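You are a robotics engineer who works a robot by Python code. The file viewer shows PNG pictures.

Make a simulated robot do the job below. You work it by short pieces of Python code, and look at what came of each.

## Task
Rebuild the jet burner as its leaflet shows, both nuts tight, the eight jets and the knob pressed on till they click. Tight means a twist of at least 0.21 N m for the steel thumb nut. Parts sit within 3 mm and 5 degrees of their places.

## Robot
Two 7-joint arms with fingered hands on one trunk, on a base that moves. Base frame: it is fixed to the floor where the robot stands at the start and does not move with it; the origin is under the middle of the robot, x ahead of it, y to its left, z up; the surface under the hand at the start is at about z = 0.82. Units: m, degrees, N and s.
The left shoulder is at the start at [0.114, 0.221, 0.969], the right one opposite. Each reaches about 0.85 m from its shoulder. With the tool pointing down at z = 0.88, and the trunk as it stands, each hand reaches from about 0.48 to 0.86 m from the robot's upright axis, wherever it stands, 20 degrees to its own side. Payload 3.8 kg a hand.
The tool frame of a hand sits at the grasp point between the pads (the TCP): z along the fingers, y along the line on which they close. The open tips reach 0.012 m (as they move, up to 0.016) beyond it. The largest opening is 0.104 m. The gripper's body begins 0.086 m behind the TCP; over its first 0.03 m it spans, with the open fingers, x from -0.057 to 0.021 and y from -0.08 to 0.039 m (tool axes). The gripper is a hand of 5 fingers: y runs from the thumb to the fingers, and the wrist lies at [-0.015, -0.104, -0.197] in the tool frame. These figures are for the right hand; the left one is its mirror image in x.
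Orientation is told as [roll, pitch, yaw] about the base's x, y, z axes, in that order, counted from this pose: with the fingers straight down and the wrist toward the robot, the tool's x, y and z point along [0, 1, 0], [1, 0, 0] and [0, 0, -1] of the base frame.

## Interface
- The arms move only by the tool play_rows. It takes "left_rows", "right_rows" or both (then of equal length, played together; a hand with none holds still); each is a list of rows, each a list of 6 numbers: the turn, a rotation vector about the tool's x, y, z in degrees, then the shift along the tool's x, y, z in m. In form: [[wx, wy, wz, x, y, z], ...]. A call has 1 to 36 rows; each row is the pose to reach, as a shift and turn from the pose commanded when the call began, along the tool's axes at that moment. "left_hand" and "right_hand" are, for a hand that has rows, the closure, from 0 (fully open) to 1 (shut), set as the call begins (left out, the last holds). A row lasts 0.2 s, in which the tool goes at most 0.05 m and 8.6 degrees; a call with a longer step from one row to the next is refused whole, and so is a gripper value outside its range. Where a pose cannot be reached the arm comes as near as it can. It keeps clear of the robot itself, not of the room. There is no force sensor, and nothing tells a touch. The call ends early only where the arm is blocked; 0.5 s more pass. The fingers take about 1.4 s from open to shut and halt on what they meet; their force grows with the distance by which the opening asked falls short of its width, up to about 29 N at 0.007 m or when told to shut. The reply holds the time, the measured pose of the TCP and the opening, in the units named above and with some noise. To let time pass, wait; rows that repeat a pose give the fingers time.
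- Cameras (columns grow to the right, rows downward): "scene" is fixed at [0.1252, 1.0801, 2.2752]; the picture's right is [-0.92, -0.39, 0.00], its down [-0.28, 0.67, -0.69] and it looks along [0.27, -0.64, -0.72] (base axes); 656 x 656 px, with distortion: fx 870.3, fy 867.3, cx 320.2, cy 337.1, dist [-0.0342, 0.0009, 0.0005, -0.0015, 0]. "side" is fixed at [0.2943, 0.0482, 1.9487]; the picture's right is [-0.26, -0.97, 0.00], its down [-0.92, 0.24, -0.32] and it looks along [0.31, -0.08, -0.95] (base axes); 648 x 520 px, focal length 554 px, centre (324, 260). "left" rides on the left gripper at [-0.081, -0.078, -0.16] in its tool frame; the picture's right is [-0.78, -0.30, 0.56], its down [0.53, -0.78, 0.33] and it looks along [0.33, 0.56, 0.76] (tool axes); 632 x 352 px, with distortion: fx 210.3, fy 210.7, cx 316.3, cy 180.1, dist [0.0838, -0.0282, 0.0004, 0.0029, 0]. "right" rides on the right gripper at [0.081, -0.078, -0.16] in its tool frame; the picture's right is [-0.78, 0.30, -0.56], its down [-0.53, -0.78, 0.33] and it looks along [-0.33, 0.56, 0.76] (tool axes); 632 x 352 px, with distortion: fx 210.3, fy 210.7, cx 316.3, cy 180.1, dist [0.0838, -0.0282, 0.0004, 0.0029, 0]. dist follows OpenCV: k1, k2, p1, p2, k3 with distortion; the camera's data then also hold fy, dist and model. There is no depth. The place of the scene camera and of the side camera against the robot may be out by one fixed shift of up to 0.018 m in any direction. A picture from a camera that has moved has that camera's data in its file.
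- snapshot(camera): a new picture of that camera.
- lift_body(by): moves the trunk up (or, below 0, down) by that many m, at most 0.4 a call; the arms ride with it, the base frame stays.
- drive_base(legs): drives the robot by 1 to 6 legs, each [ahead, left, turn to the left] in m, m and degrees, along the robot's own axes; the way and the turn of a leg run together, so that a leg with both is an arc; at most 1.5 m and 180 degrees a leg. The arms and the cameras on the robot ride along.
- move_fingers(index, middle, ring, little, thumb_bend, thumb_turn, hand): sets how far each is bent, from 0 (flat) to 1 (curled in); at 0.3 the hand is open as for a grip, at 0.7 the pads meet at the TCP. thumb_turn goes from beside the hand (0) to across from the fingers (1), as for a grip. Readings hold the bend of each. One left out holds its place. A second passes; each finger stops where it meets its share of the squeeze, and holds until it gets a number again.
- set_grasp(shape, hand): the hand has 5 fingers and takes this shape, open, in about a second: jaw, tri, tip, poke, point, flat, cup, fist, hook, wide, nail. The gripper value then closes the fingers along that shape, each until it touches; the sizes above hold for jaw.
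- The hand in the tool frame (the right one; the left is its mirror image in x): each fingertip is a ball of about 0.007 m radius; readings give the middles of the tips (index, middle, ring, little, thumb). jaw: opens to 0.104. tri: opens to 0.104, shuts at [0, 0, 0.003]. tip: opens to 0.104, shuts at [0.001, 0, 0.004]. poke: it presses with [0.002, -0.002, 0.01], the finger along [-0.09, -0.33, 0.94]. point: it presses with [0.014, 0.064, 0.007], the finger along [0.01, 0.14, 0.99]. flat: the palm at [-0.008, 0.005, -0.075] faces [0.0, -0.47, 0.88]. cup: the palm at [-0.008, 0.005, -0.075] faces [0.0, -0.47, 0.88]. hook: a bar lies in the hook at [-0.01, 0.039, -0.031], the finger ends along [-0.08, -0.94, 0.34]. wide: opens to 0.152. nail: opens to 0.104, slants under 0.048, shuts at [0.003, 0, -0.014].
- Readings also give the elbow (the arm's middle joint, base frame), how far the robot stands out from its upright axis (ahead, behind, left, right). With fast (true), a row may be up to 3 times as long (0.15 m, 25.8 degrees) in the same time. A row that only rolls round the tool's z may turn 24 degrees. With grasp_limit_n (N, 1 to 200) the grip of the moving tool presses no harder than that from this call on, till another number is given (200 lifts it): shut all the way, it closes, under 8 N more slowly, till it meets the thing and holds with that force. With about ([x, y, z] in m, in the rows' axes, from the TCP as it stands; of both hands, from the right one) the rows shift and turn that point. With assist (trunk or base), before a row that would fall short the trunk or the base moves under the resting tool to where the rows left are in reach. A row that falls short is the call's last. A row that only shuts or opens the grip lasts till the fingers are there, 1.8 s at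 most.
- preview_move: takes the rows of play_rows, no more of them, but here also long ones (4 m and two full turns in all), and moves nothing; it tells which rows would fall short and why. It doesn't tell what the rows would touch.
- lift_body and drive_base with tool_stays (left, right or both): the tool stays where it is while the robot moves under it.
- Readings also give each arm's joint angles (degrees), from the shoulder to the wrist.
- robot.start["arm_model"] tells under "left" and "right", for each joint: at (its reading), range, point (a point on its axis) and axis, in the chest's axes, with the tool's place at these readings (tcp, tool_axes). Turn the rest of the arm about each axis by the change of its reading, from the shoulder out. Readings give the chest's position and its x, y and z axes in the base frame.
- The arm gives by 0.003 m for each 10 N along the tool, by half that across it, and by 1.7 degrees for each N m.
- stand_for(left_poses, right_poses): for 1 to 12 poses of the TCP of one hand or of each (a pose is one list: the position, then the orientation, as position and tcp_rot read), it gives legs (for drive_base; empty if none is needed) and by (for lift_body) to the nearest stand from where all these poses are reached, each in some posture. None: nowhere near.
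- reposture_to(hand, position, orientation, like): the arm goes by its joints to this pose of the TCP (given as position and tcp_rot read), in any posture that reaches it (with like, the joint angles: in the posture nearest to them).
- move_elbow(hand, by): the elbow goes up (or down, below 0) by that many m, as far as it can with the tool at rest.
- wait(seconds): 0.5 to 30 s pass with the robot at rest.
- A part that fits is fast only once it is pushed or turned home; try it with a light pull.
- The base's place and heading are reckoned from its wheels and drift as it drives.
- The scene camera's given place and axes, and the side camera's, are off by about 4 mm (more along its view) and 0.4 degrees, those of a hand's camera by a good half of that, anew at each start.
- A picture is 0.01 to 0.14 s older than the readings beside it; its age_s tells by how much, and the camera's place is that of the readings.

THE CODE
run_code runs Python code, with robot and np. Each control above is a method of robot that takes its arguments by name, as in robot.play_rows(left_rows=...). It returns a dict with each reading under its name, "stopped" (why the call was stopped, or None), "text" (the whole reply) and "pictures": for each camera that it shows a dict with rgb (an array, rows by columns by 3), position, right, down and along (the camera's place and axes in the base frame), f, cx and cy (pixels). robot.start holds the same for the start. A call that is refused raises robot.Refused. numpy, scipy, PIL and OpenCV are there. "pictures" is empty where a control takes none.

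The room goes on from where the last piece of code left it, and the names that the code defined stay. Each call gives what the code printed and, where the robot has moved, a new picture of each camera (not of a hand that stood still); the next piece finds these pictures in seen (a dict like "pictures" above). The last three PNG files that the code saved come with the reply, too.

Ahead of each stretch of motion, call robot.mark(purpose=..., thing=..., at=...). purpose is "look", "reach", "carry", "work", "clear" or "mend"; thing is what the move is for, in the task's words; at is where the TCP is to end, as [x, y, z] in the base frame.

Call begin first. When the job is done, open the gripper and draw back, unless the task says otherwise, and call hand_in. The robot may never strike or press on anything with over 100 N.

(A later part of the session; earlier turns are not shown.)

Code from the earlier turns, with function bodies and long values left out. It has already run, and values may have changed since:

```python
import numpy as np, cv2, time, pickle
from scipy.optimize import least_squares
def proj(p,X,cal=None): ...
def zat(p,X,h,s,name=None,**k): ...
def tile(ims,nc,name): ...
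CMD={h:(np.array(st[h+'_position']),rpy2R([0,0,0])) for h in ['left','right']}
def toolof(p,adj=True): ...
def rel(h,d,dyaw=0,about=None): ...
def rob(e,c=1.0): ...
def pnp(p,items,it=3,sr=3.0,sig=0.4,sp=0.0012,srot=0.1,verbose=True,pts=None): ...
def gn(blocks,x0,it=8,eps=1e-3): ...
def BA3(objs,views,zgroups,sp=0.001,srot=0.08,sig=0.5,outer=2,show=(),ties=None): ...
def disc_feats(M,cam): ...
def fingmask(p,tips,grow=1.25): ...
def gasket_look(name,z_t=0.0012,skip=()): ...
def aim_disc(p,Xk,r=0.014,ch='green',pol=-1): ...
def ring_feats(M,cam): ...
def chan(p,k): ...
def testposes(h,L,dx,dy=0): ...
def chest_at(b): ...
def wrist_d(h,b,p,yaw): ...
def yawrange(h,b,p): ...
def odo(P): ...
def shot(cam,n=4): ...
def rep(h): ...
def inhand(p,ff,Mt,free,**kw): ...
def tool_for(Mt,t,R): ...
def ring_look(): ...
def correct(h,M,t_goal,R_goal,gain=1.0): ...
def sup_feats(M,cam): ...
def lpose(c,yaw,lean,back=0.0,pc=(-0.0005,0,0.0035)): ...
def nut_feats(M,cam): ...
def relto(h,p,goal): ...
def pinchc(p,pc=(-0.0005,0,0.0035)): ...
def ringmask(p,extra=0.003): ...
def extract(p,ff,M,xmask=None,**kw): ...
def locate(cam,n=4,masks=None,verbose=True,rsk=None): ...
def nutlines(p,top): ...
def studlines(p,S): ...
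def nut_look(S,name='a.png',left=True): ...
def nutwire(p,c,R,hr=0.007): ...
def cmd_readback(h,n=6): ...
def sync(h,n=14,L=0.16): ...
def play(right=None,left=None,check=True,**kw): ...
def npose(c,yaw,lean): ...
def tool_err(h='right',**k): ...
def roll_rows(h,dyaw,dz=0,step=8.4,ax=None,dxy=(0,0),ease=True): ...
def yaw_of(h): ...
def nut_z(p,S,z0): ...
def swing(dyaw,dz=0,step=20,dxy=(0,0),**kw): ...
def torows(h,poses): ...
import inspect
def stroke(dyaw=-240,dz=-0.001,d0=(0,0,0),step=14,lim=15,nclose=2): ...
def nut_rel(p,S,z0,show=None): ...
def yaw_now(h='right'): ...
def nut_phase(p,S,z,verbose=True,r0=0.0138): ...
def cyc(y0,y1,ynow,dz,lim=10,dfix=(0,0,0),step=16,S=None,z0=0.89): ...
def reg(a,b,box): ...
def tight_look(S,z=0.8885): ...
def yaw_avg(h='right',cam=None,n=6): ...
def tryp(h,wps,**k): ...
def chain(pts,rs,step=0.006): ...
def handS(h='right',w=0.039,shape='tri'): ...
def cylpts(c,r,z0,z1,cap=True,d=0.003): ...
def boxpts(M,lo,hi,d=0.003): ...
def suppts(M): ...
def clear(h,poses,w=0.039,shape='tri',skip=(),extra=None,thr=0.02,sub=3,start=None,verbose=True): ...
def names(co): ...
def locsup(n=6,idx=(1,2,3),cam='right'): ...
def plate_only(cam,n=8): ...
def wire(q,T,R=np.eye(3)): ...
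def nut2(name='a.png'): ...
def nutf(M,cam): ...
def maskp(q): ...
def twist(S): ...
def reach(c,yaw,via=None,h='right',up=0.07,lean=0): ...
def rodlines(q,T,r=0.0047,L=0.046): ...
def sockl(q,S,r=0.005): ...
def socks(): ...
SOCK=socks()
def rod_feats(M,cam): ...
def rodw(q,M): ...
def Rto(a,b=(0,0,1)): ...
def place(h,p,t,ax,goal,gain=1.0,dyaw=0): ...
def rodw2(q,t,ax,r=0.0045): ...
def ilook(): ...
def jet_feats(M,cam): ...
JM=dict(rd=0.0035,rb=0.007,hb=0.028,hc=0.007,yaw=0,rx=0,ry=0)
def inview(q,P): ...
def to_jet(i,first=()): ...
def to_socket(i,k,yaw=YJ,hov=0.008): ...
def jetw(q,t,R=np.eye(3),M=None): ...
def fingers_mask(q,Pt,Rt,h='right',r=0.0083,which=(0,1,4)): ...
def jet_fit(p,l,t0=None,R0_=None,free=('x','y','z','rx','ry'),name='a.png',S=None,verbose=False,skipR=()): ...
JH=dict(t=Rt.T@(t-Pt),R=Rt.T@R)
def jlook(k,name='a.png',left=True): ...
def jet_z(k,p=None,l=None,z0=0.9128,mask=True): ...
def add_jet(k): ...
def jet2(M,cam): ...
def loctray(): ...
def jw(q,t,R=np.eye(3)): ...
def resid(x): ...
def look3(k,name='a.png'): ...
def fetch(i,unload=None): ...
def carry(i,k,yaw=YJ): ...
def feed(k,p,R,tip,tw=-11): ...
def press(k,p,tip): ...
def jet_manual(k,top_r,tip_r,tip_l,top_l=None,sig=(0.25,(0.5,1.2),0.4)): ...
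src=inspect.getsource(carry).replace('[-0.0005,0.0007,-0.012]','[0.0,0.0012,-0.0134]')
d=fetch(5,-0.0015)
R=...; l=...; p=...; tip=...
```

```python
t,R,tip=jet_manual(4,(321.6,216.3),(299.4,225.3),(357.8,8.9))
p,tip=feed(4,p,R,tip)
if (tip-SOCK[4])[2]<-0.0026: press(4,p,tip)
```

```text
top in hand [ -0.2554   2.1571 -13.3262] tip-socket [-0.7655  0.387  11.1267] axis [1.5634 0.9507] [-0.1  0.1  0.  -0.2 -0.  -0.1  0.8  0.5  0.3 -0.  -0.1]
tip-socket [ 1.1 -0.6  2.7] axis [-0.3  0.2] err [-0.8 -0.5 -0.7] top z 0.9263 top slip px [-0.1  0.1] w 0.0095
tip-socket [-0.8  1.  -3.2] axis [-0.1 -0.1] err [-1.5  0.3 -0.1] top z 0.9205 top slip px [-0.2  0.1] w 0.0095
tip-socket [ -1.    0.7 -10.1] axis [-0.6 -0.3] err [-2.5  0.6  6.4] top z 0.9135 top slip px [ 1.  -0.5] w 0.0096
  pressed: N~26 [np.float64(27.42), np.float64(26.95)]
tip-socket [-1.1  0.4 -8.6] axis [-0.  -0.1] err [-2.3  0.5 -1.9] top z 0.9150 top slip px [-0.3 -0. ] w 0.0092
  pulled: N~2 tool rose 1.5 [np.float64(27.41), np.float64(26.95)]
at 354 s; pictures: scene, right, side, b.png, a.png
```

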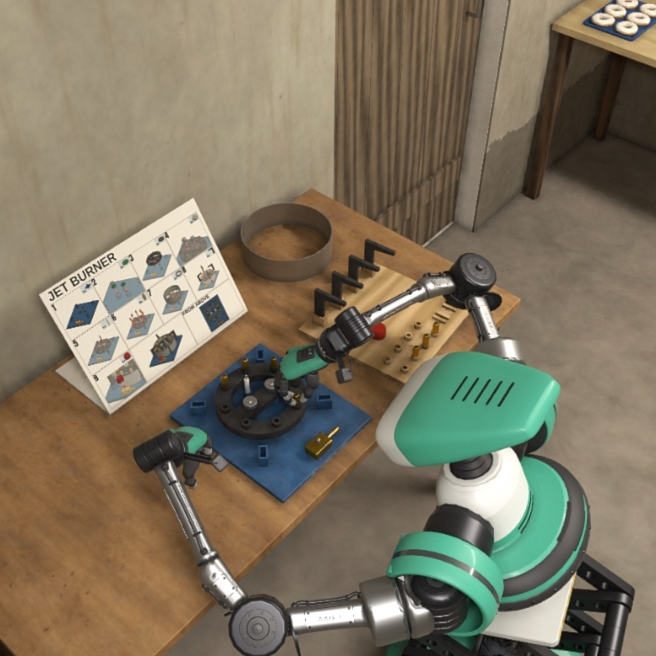

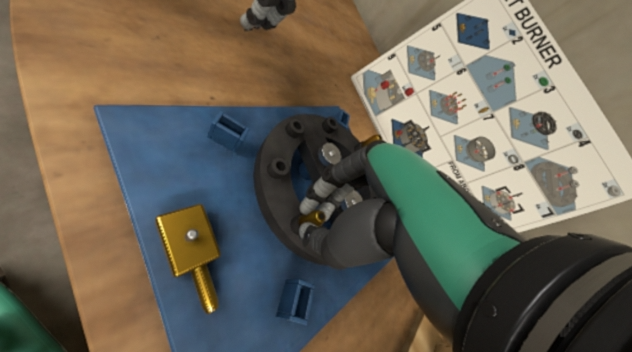

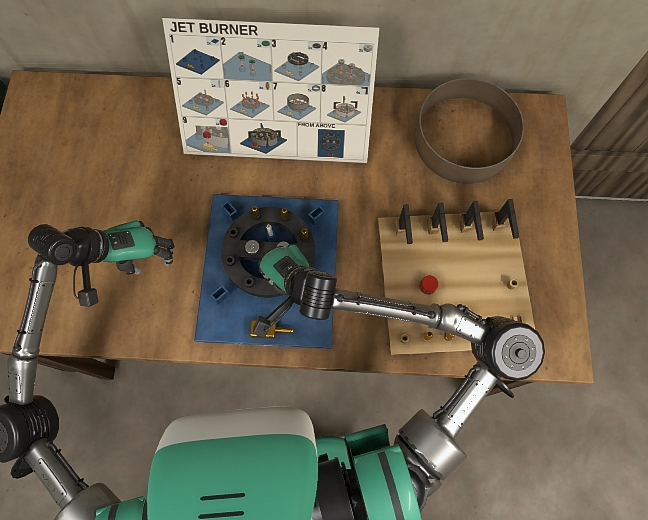

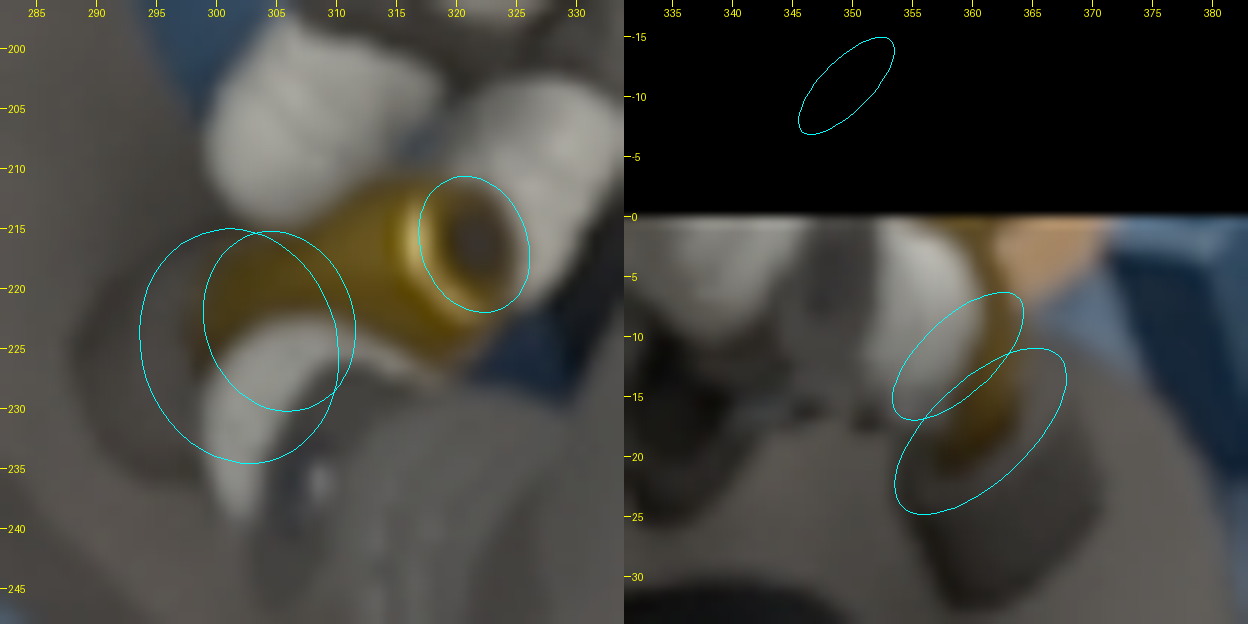

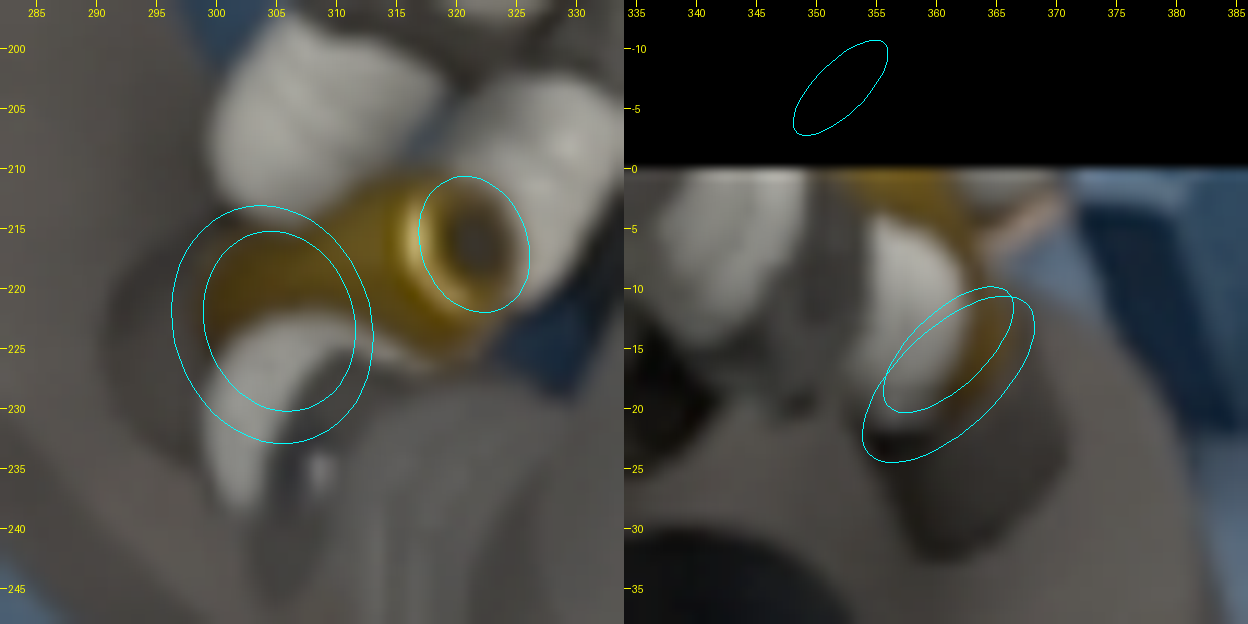

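```python
d=fetch(6,-0.0015)
if np.abs(d[:2]).max()<0.0013: p,l,t,R,tip=carry(6,1,yaw=20)
```

```text
clear: J6 6mm row13 thumb, S4 7mm row1 thumb
pnp right [ 0.89 -0.44 -0.09] [ 0.07  0.09 -0.01] n 141 med 0.1
jet 6 map diff [-0.   0.3  0. ] to go [  1.7  -0.4 -11.2] err [-4.1 -0.7 -2.4] w 0.028
pnp right [ 1.05  0.47 -0.76] [0.04 0.09 0.03] n 146 med 0.11
  left [-1.4 -0.7 -1. ]
at 359 s; pictures: scene, right, side, b.png
```

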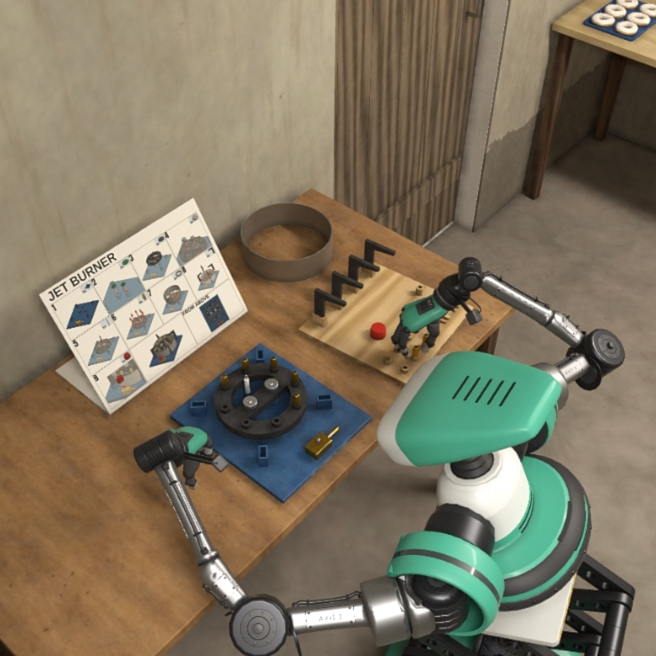

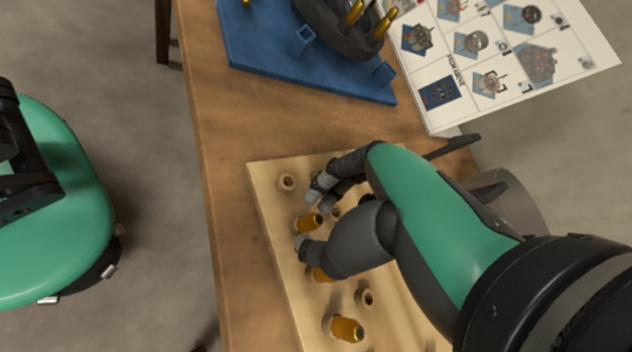

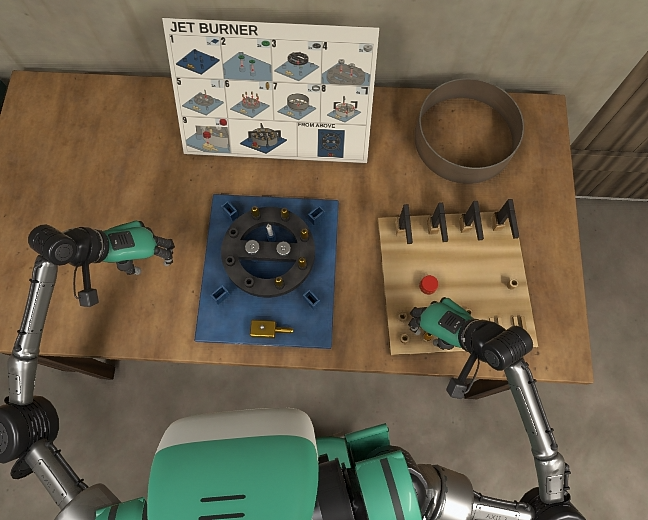

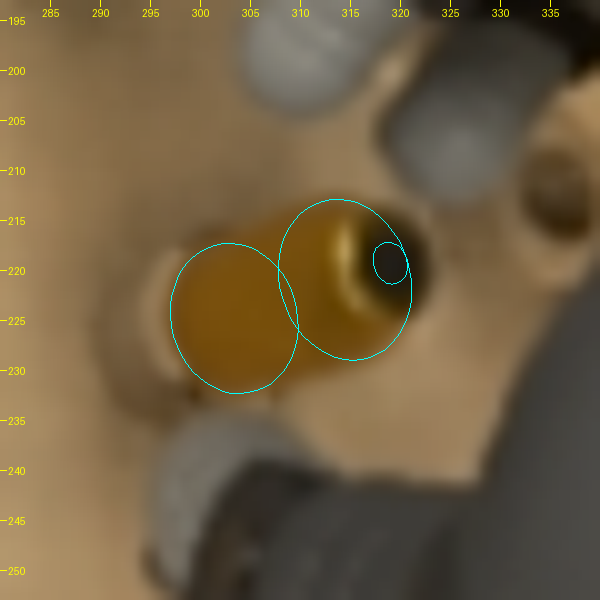

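```python
play([rel('right',d*0.8)],quiet=True)
p,l,t,R,tip=carry(6,1,yaw=20)
```

```text
clear: table 3mm row1 load, socks 9mm row19 load
[ 0.009   0.0114  0.0037 -0.0076  0.0127  0.0036  0.0007 -0.0097  0.0028]
held: top in hand [  0.3   4.5 -11.6] tip-socket [1.  0.8 8.3] axis [1.9 2.8] err [-2.   0.3 -1.5] w 0.0106
at 365 s; pictures: scene, right, side, a.png
```

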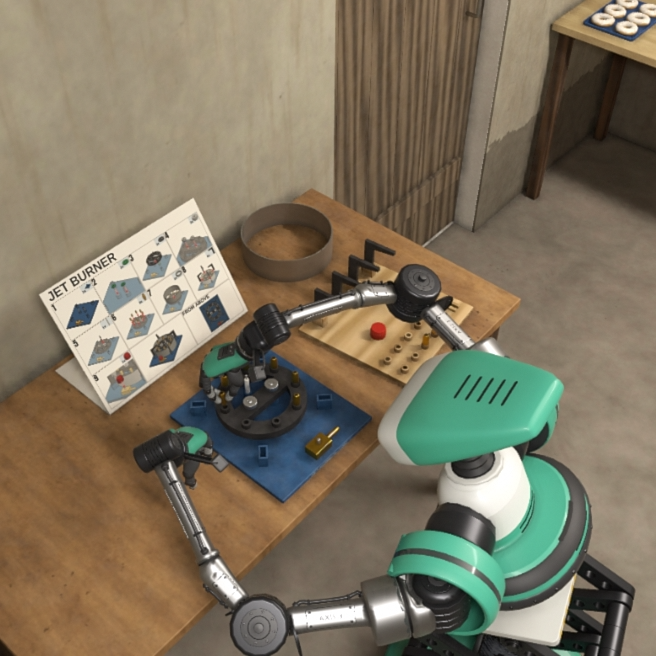

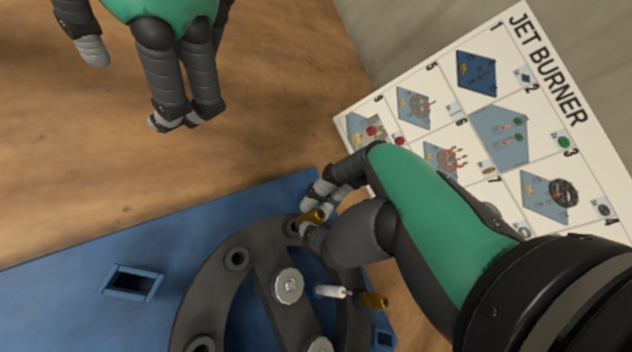

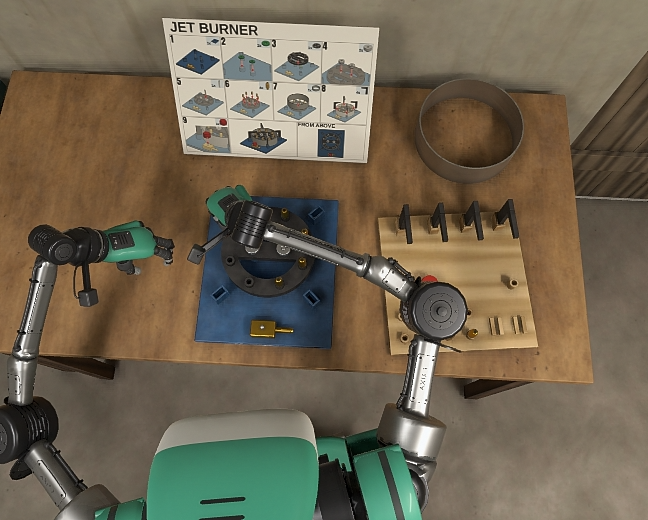

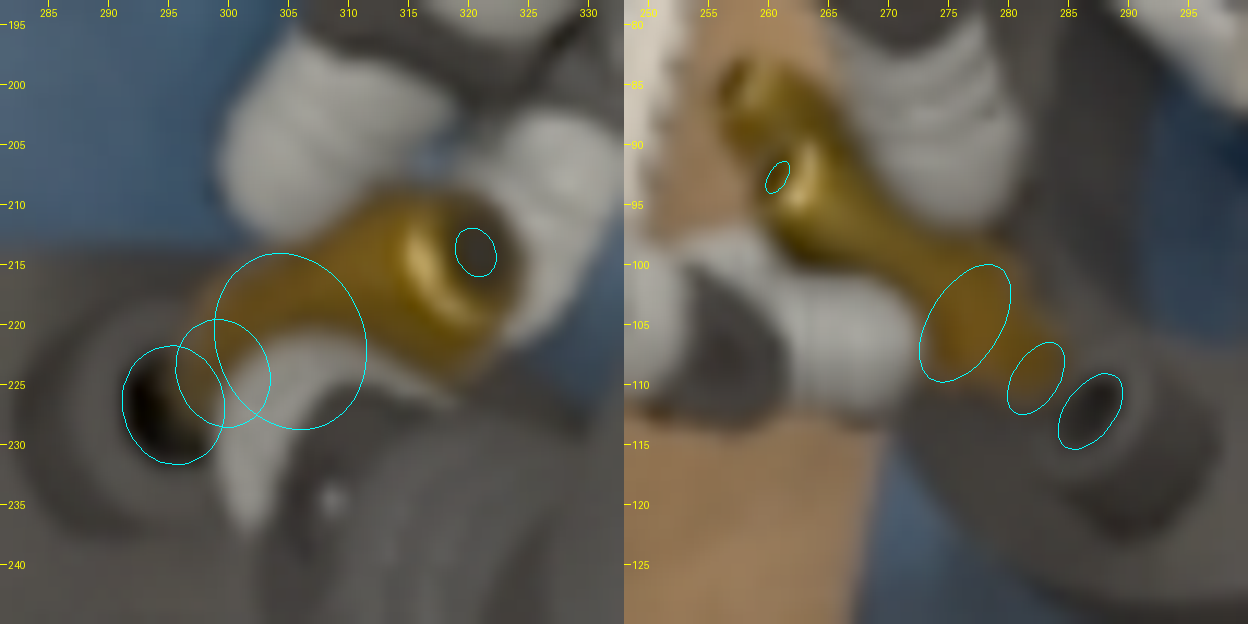

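```python
p,tip=feed(1,p,R,tip)
if (tip-SOCK[1])[2]<-0.0026: press(1,p,tip)
```

```text
tip-socket [-0.3 -0.3  3.4] axis [ 0.  -0.2] err [-2.3 -0.1 -1.1] top z 0.9272 top slip px [0.1 0.1] w 0.0107
tip-socket [ 0.  -0.4 -0.6] axis [-0.2 -0.4] err [-2.3 -0.6  2. ] top z 0.9231 top slip px [ 0.4 -0.1] w 0.0105
at 367 s; pictures: scene, right, side, b.png
```

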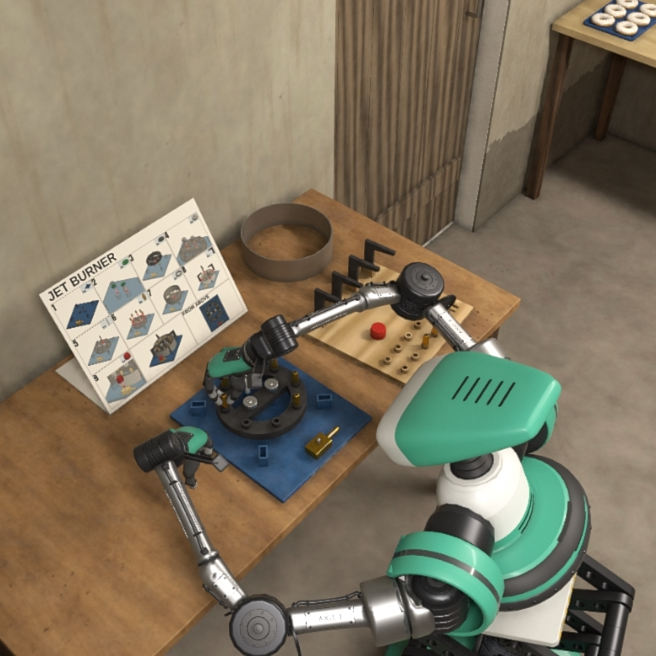

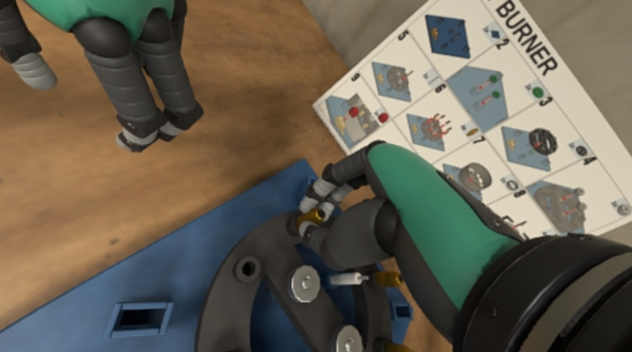

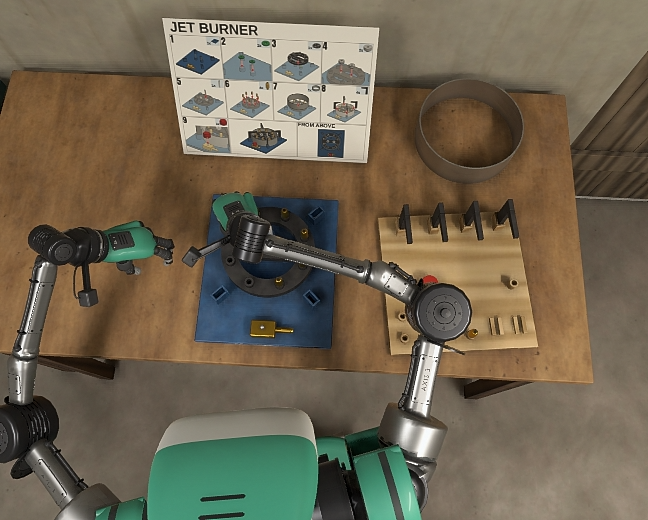

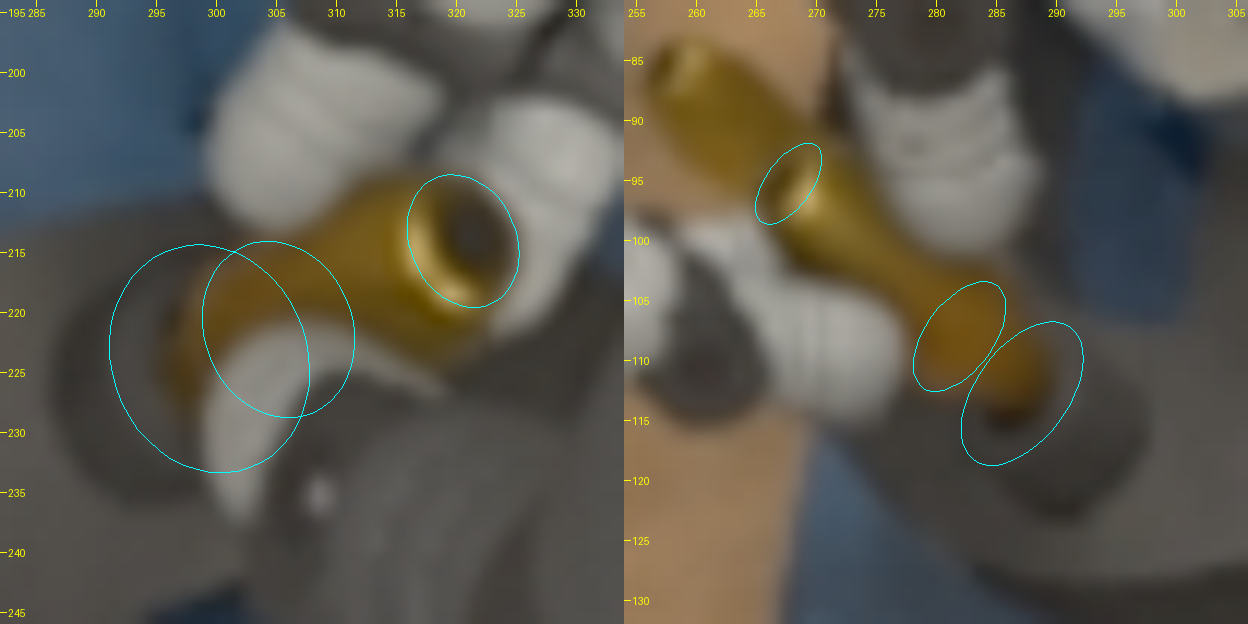

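```python
def refeed(k,d,tw=11):
    ab=CMD['right'][0]+CMD['right'][1]@JH['t']; d=np.r_[d,0]
    play([rel('right',d*s+[0,0,dz],tw*u,about=ab) for s,dz,u in((0.2,0.0025,0),(1,0.003,0.2),(1,0.0015,0.45),(1,0.0,0.72),(1,-0.001,1))],quiet=True)
    p,l,t,R,tip=jlook(k,'b.png'); return p,tip
p,tip=refeed(1,(0.0009,0.0006))
if (tip-SOCK[1])[2]<-0.0026: press(1,p,tip-[0.0007,0.0003,0])
```

```text
tip-socket [ 0.5  0.9 -1. ] axis [-0.1 -0.3] err [-2.7  0.1  2.6] top z 0.9227 top slip px [ 0.6 -0.1] w 0.0106
at 368 s; pictures: scene, right, side, b.png
```

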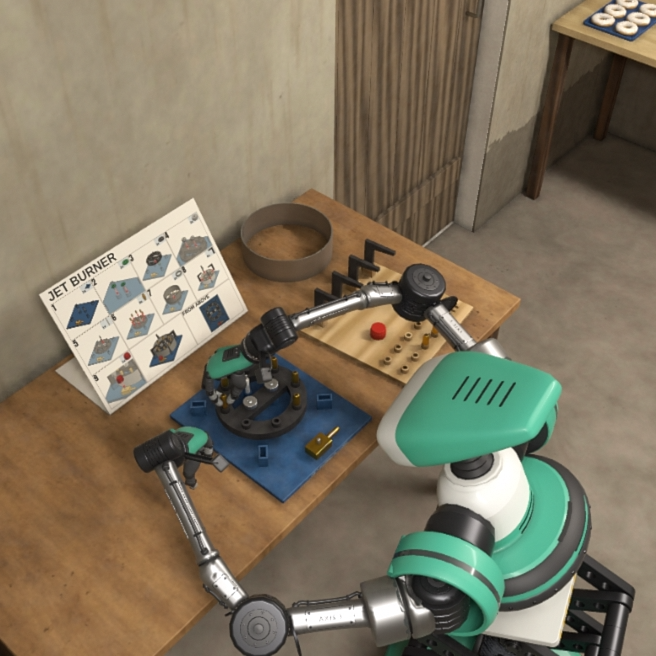

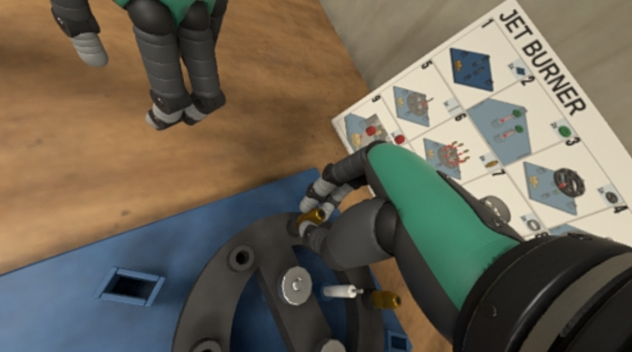

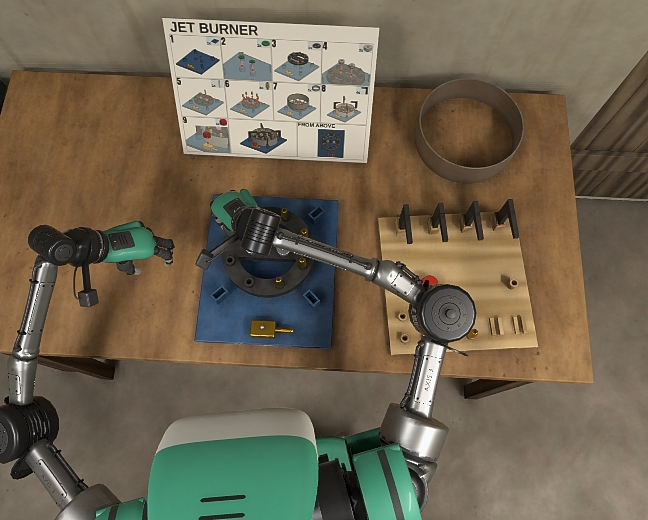

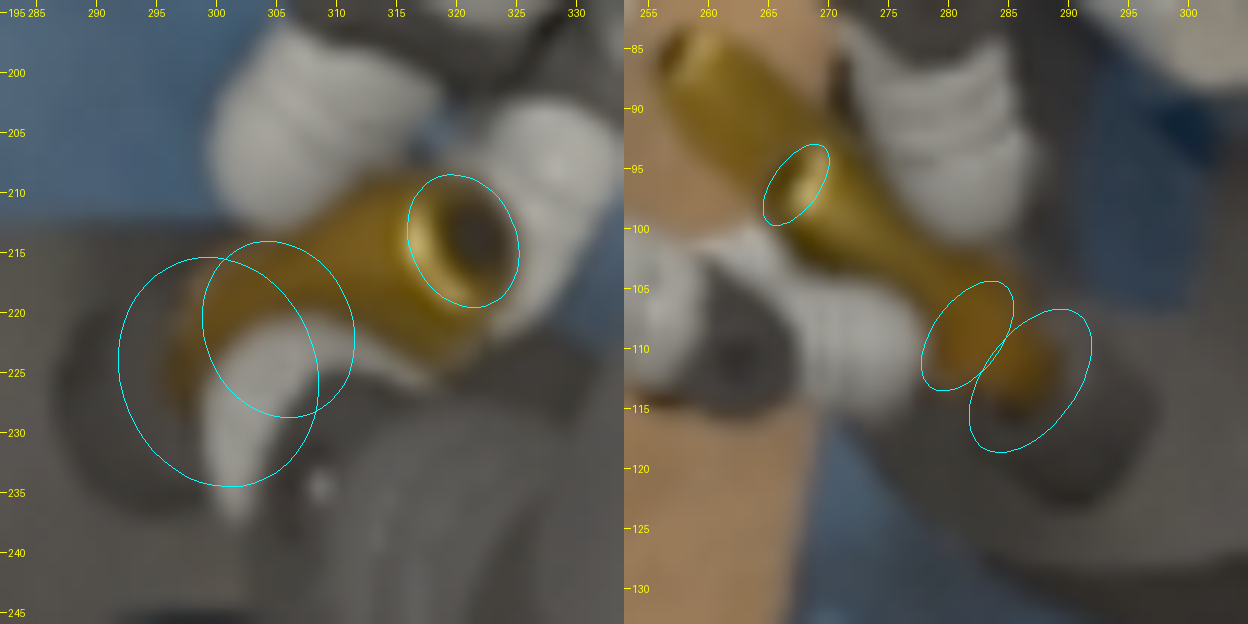

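```python
p,tip=refeed(1,(0.0007,-0.0007),tw=-11)
if (tip-SOCK[1])[2]<-0.0026: press(1,p,tip-[0.0007,0.0003,0])
```

```text
tip-socket [ 1.3 -0.7 -5.3] axis [-0.1 -0.1] err [-2.6 -0.7 -0.7] top z 0.9184 top slip px [0.1 0.1] w 0.0111
tip-socket [  1.6   0.1 -11.6] axis [-0.4 -0.3] err [-2.1 -0.6  4.3] top z 0.9122 top slip px [0.  0.8] w 0.0117
  pressed: N~19 [np.float64(27.17), np.float64(25.93)]
tip-socket [  1.2   0.1 -11. ] axis [-0.  -0.1] err [-2.3 -0.6 -2.8] top z 0.9128 top slip px [-0.3  0.8] w 0.0116
  pulled: N~5 tool rose 0.6 [np.float64(27.25), np.float64(25.77)]
at 372 s; pictures: scene, right, side, b.png, a.png
```

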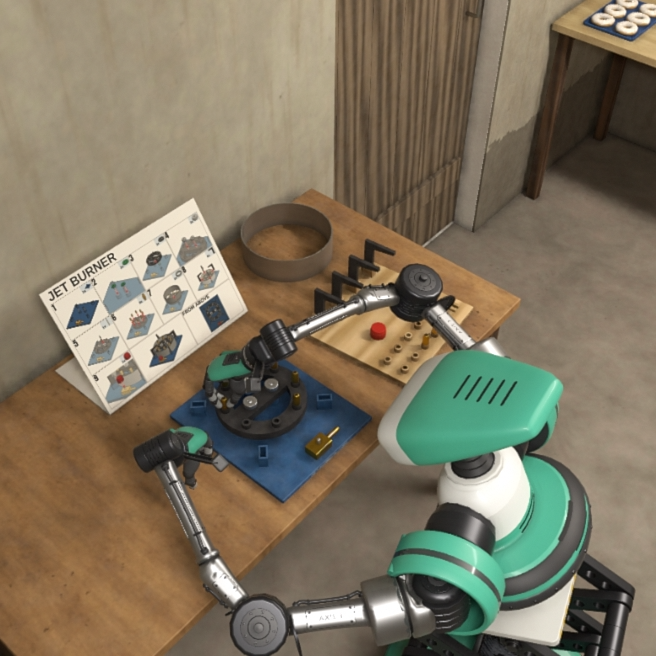

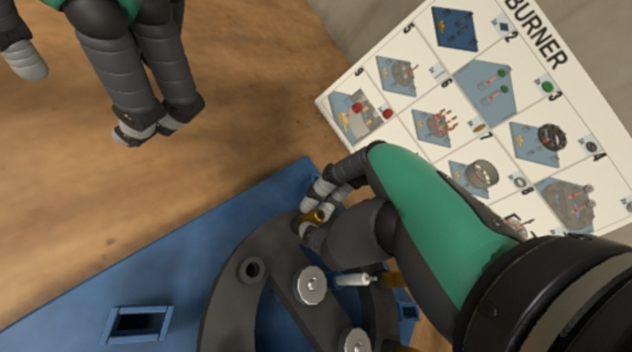

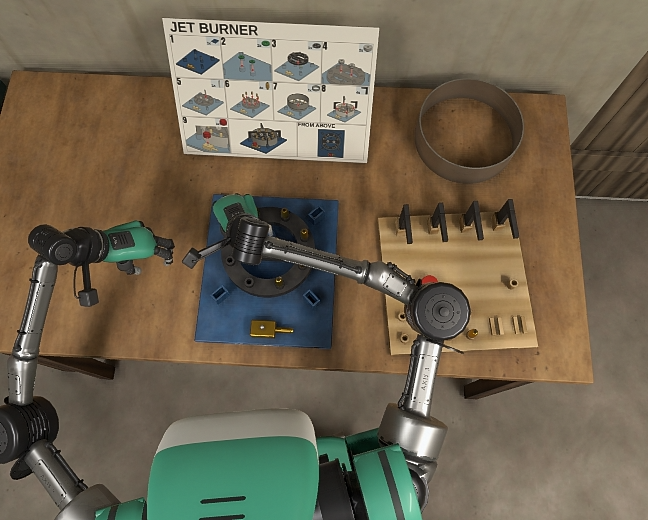

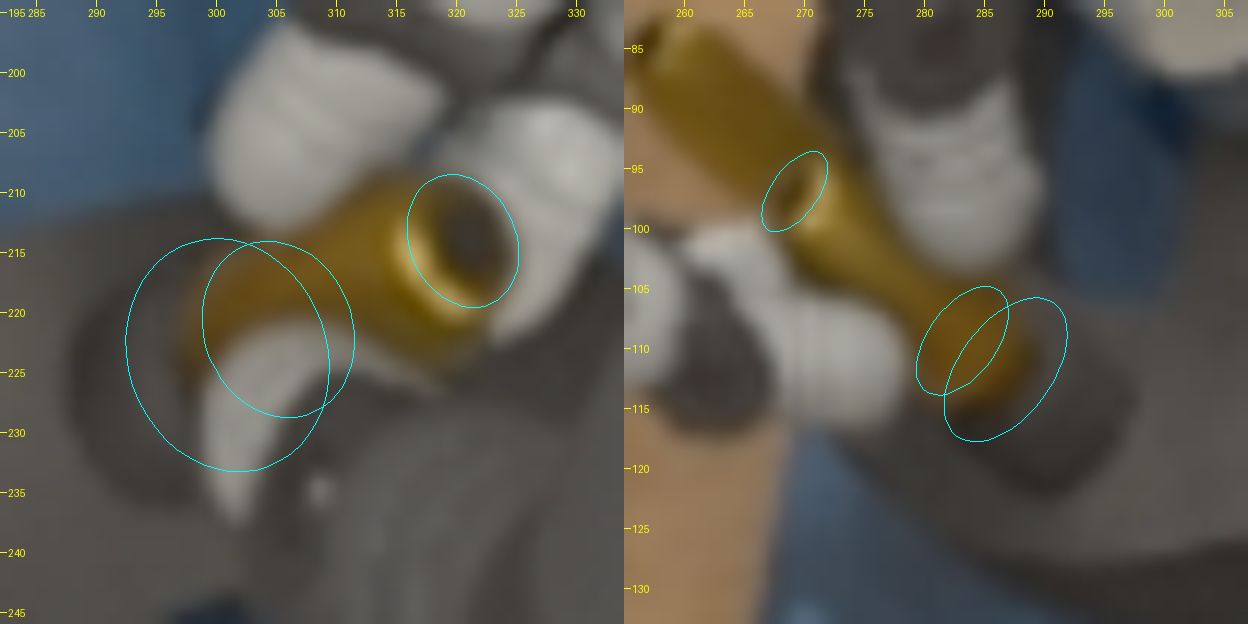

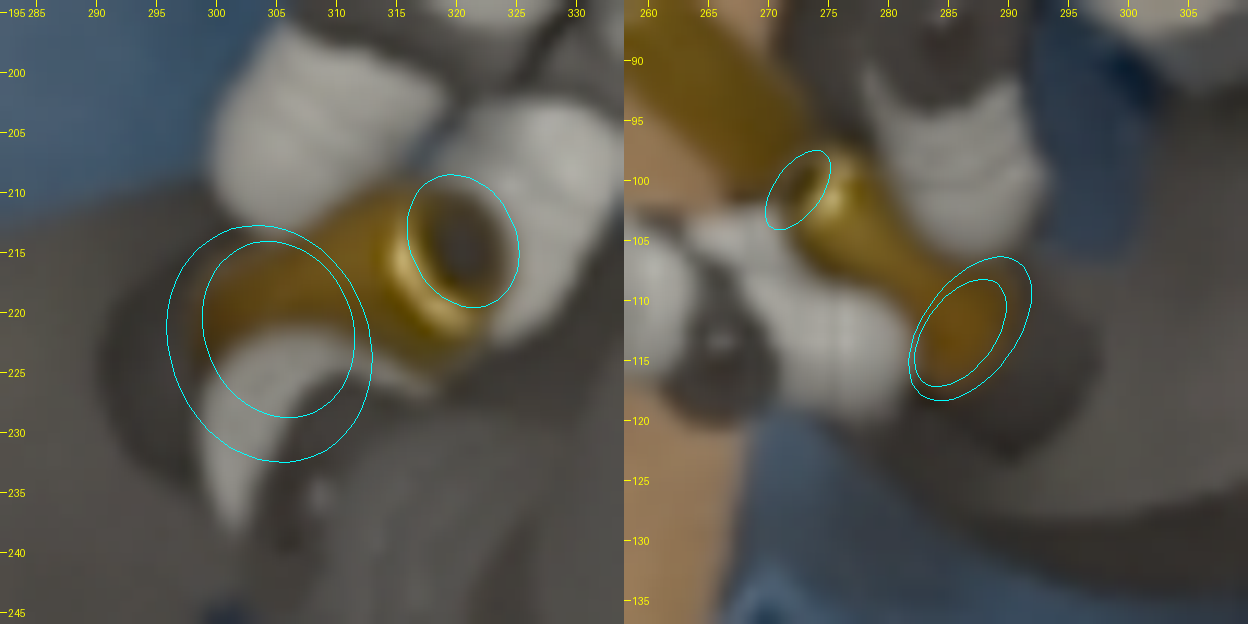

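```python
d=fetch(7,-0.0015)
if np.abs(d[:2]).max()<0.0015: p,l,t,R,tip=carry(7,3)
```

```text
clear: J7 6mm row17 thumb, S1 7mm row1 thumb
pnp right [-0.69  0.36 -1.17] [ 0.05  0.05 -0.02] n 164 med 0.19
jet 7 map diff [-0.   0.2  0. ] to go [  0.1  -1.  -13.8] err [-2.5 -0.2  0.2] w 0.031
pnp right [-0.63  0.26  0.94] [ 0.07  0.04 -0.05] n 174 med 0.19
  left [ 0.  -0.7  0. ]
clear: table 1mm row1 load, socks 8mm row18 load
[ 0.009   0.0086  0.0022 -0.0077  0.011   0.004  -0.0004 -0.0127  0.002 ]
held: top in hand [  0.1   0.9 -14.3] tip-socket [-1.9 -1.2 11.9] axis [-0.   2.3] err [-2.8 -0.2 -0.6] w 0.01
at 382 s; pictures: scene, right, side, b.png, a.png
```

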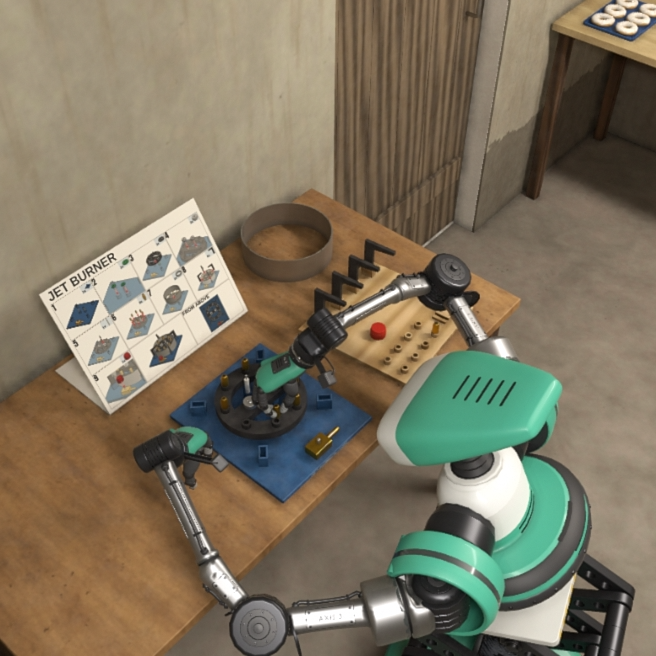

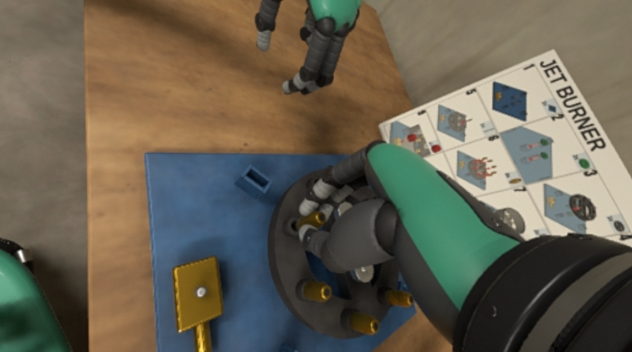

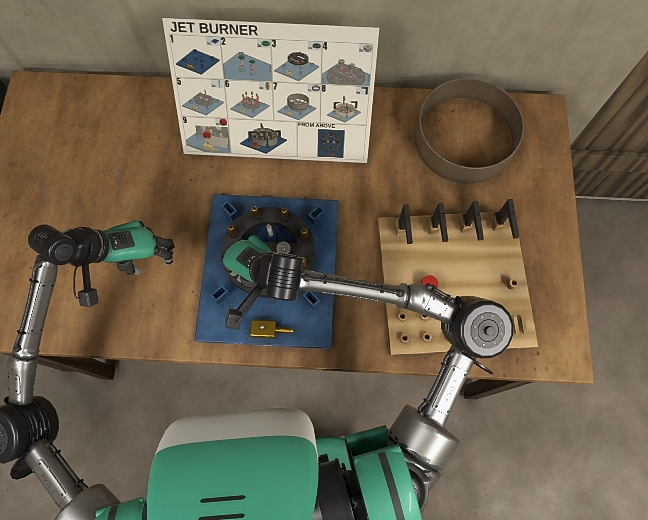

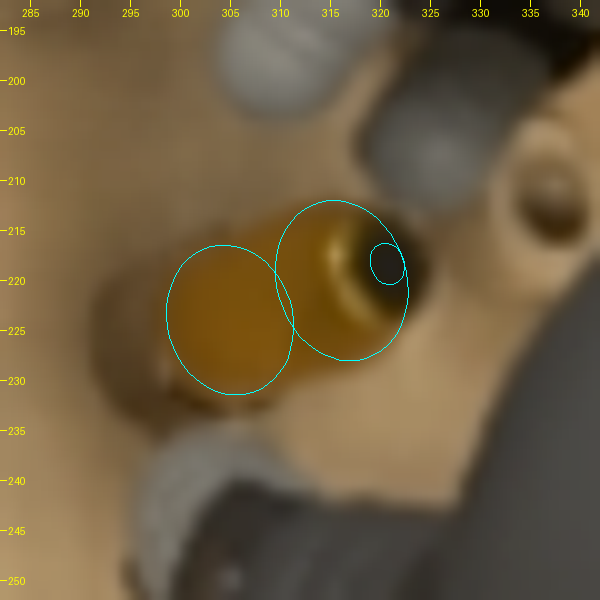

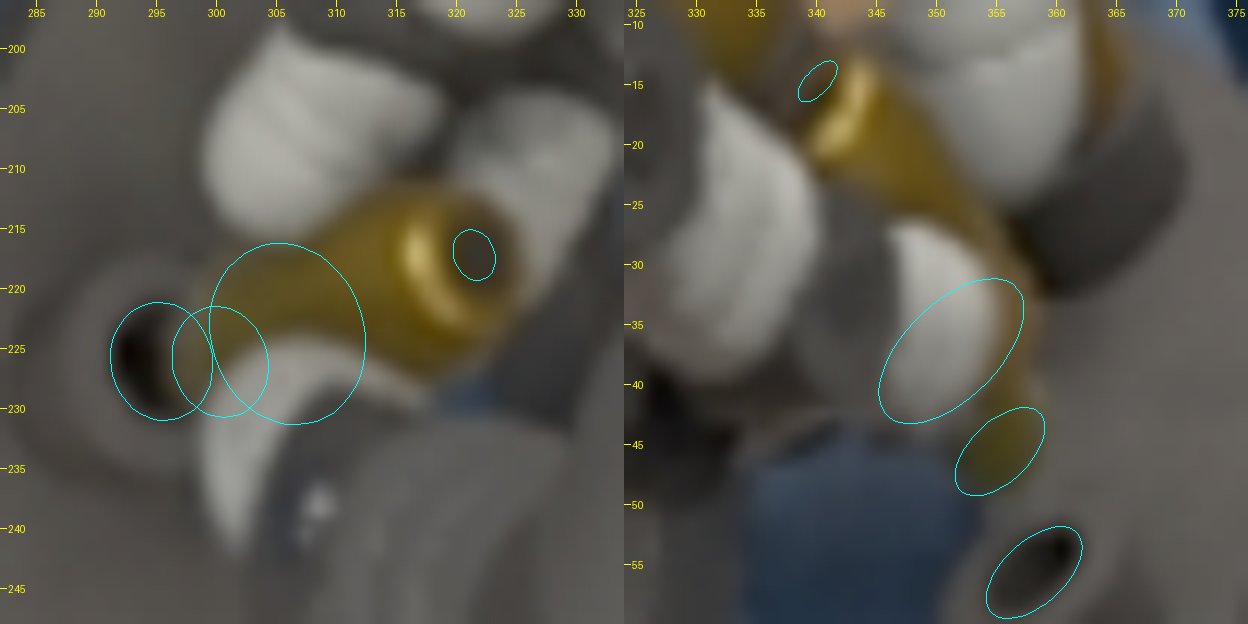

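```python
def yel(q,g=5.0):
    f=q['f32'] if 'f32' in q else q['rgb'].astype(np.float32); y=np.clip((0.6*f[...,0]+0.4*f[...,1]-f[...,2]*1.15)*g,0,255); v=dict(q); v['rgb']=np.dstack([y,y,y]).astype(np.uint8); v['f32']=v['rgb'].astype(np.float32); return v
def showy(k,t,R):
    tile([zat(yel(q),t-R[:,2]*0.031,13,24,lines=(jw(q,t,R)[2:] if j else None),gamma=0.8) for j in(1,0) for q in(p,l)],2,'a.png')
showy(3,t,R)
```

```text
at 382 s; pictures: a.png
```

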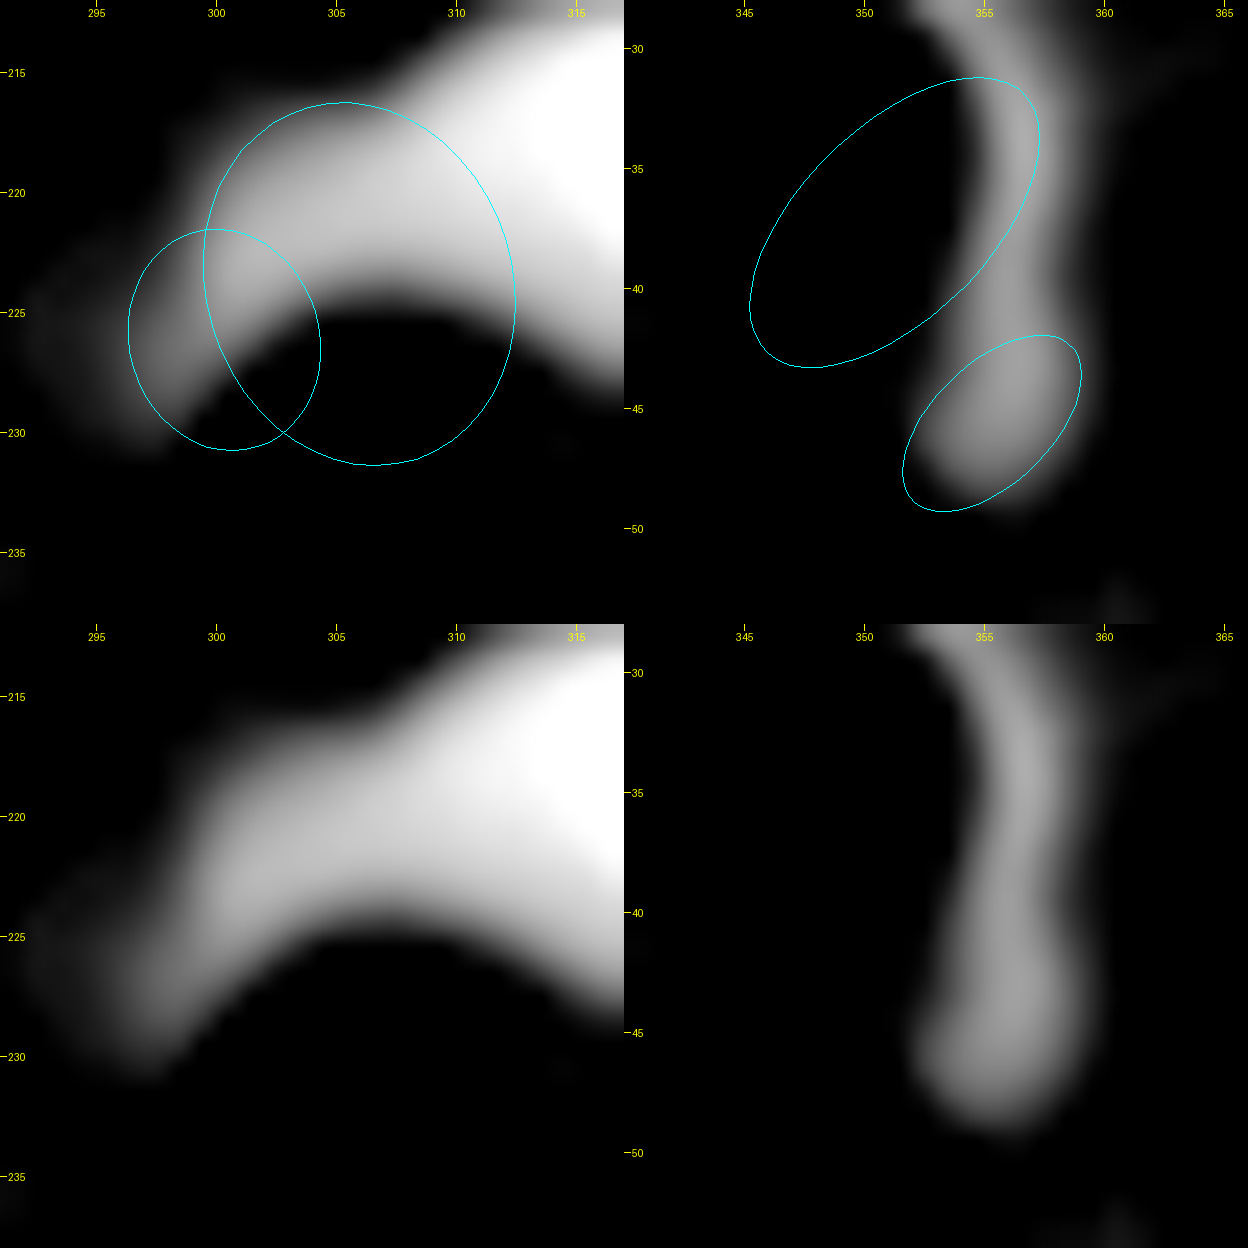

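```python
def nudge(dd):
    global t,tip
    dd=np.r_[dd,0]; t=t+dd; tip=tip+dd; JH['t']=JH['t']+toolof(p)[1].T@dd
nudge((-0.0004,0.0001))
p,tip=feed(3,p,R,tip)
if (tip-SOCK[3])[2]<-0.0026: press(3,p,tip)
```

```text
tip-socket [ 0.9 -1.2  2.9] axis [-0.2 -0. ] err [-2.  -1.4 -0.7] top z 0.9264 top slip px [0.4 0.1] w 0.0101
tip-socket [-0.2  0.9 -3.1] axis [-0.1 -0.1] err [-2.2 -0.5 -0.1] top z 0.9204 top slip px [-0.  -0.2] w 0.0094
tip-socket [  0.1   1.  -10.2] axis [-0.6 -0.3] err [-2.2  0.1  6.3] top z 0.9132 top slip px [0.8 0.4] w 0.0108
  pressed: N~25 [np.float64(27.74), np.float64(25.2)]
tip-socket [-0.5  0.7 -8.8] axis [-0.  -0.1] err [-2.6 -0.2 -1.9] top z 0.9147 top slip px [0.  0.5] w 0.0098
  pulled: N~2 tool rose 1.5 [np.float64(27.85), np.float64(25.69)]
at 387 s; pictures: scene, right, side, b.png, a.png
```

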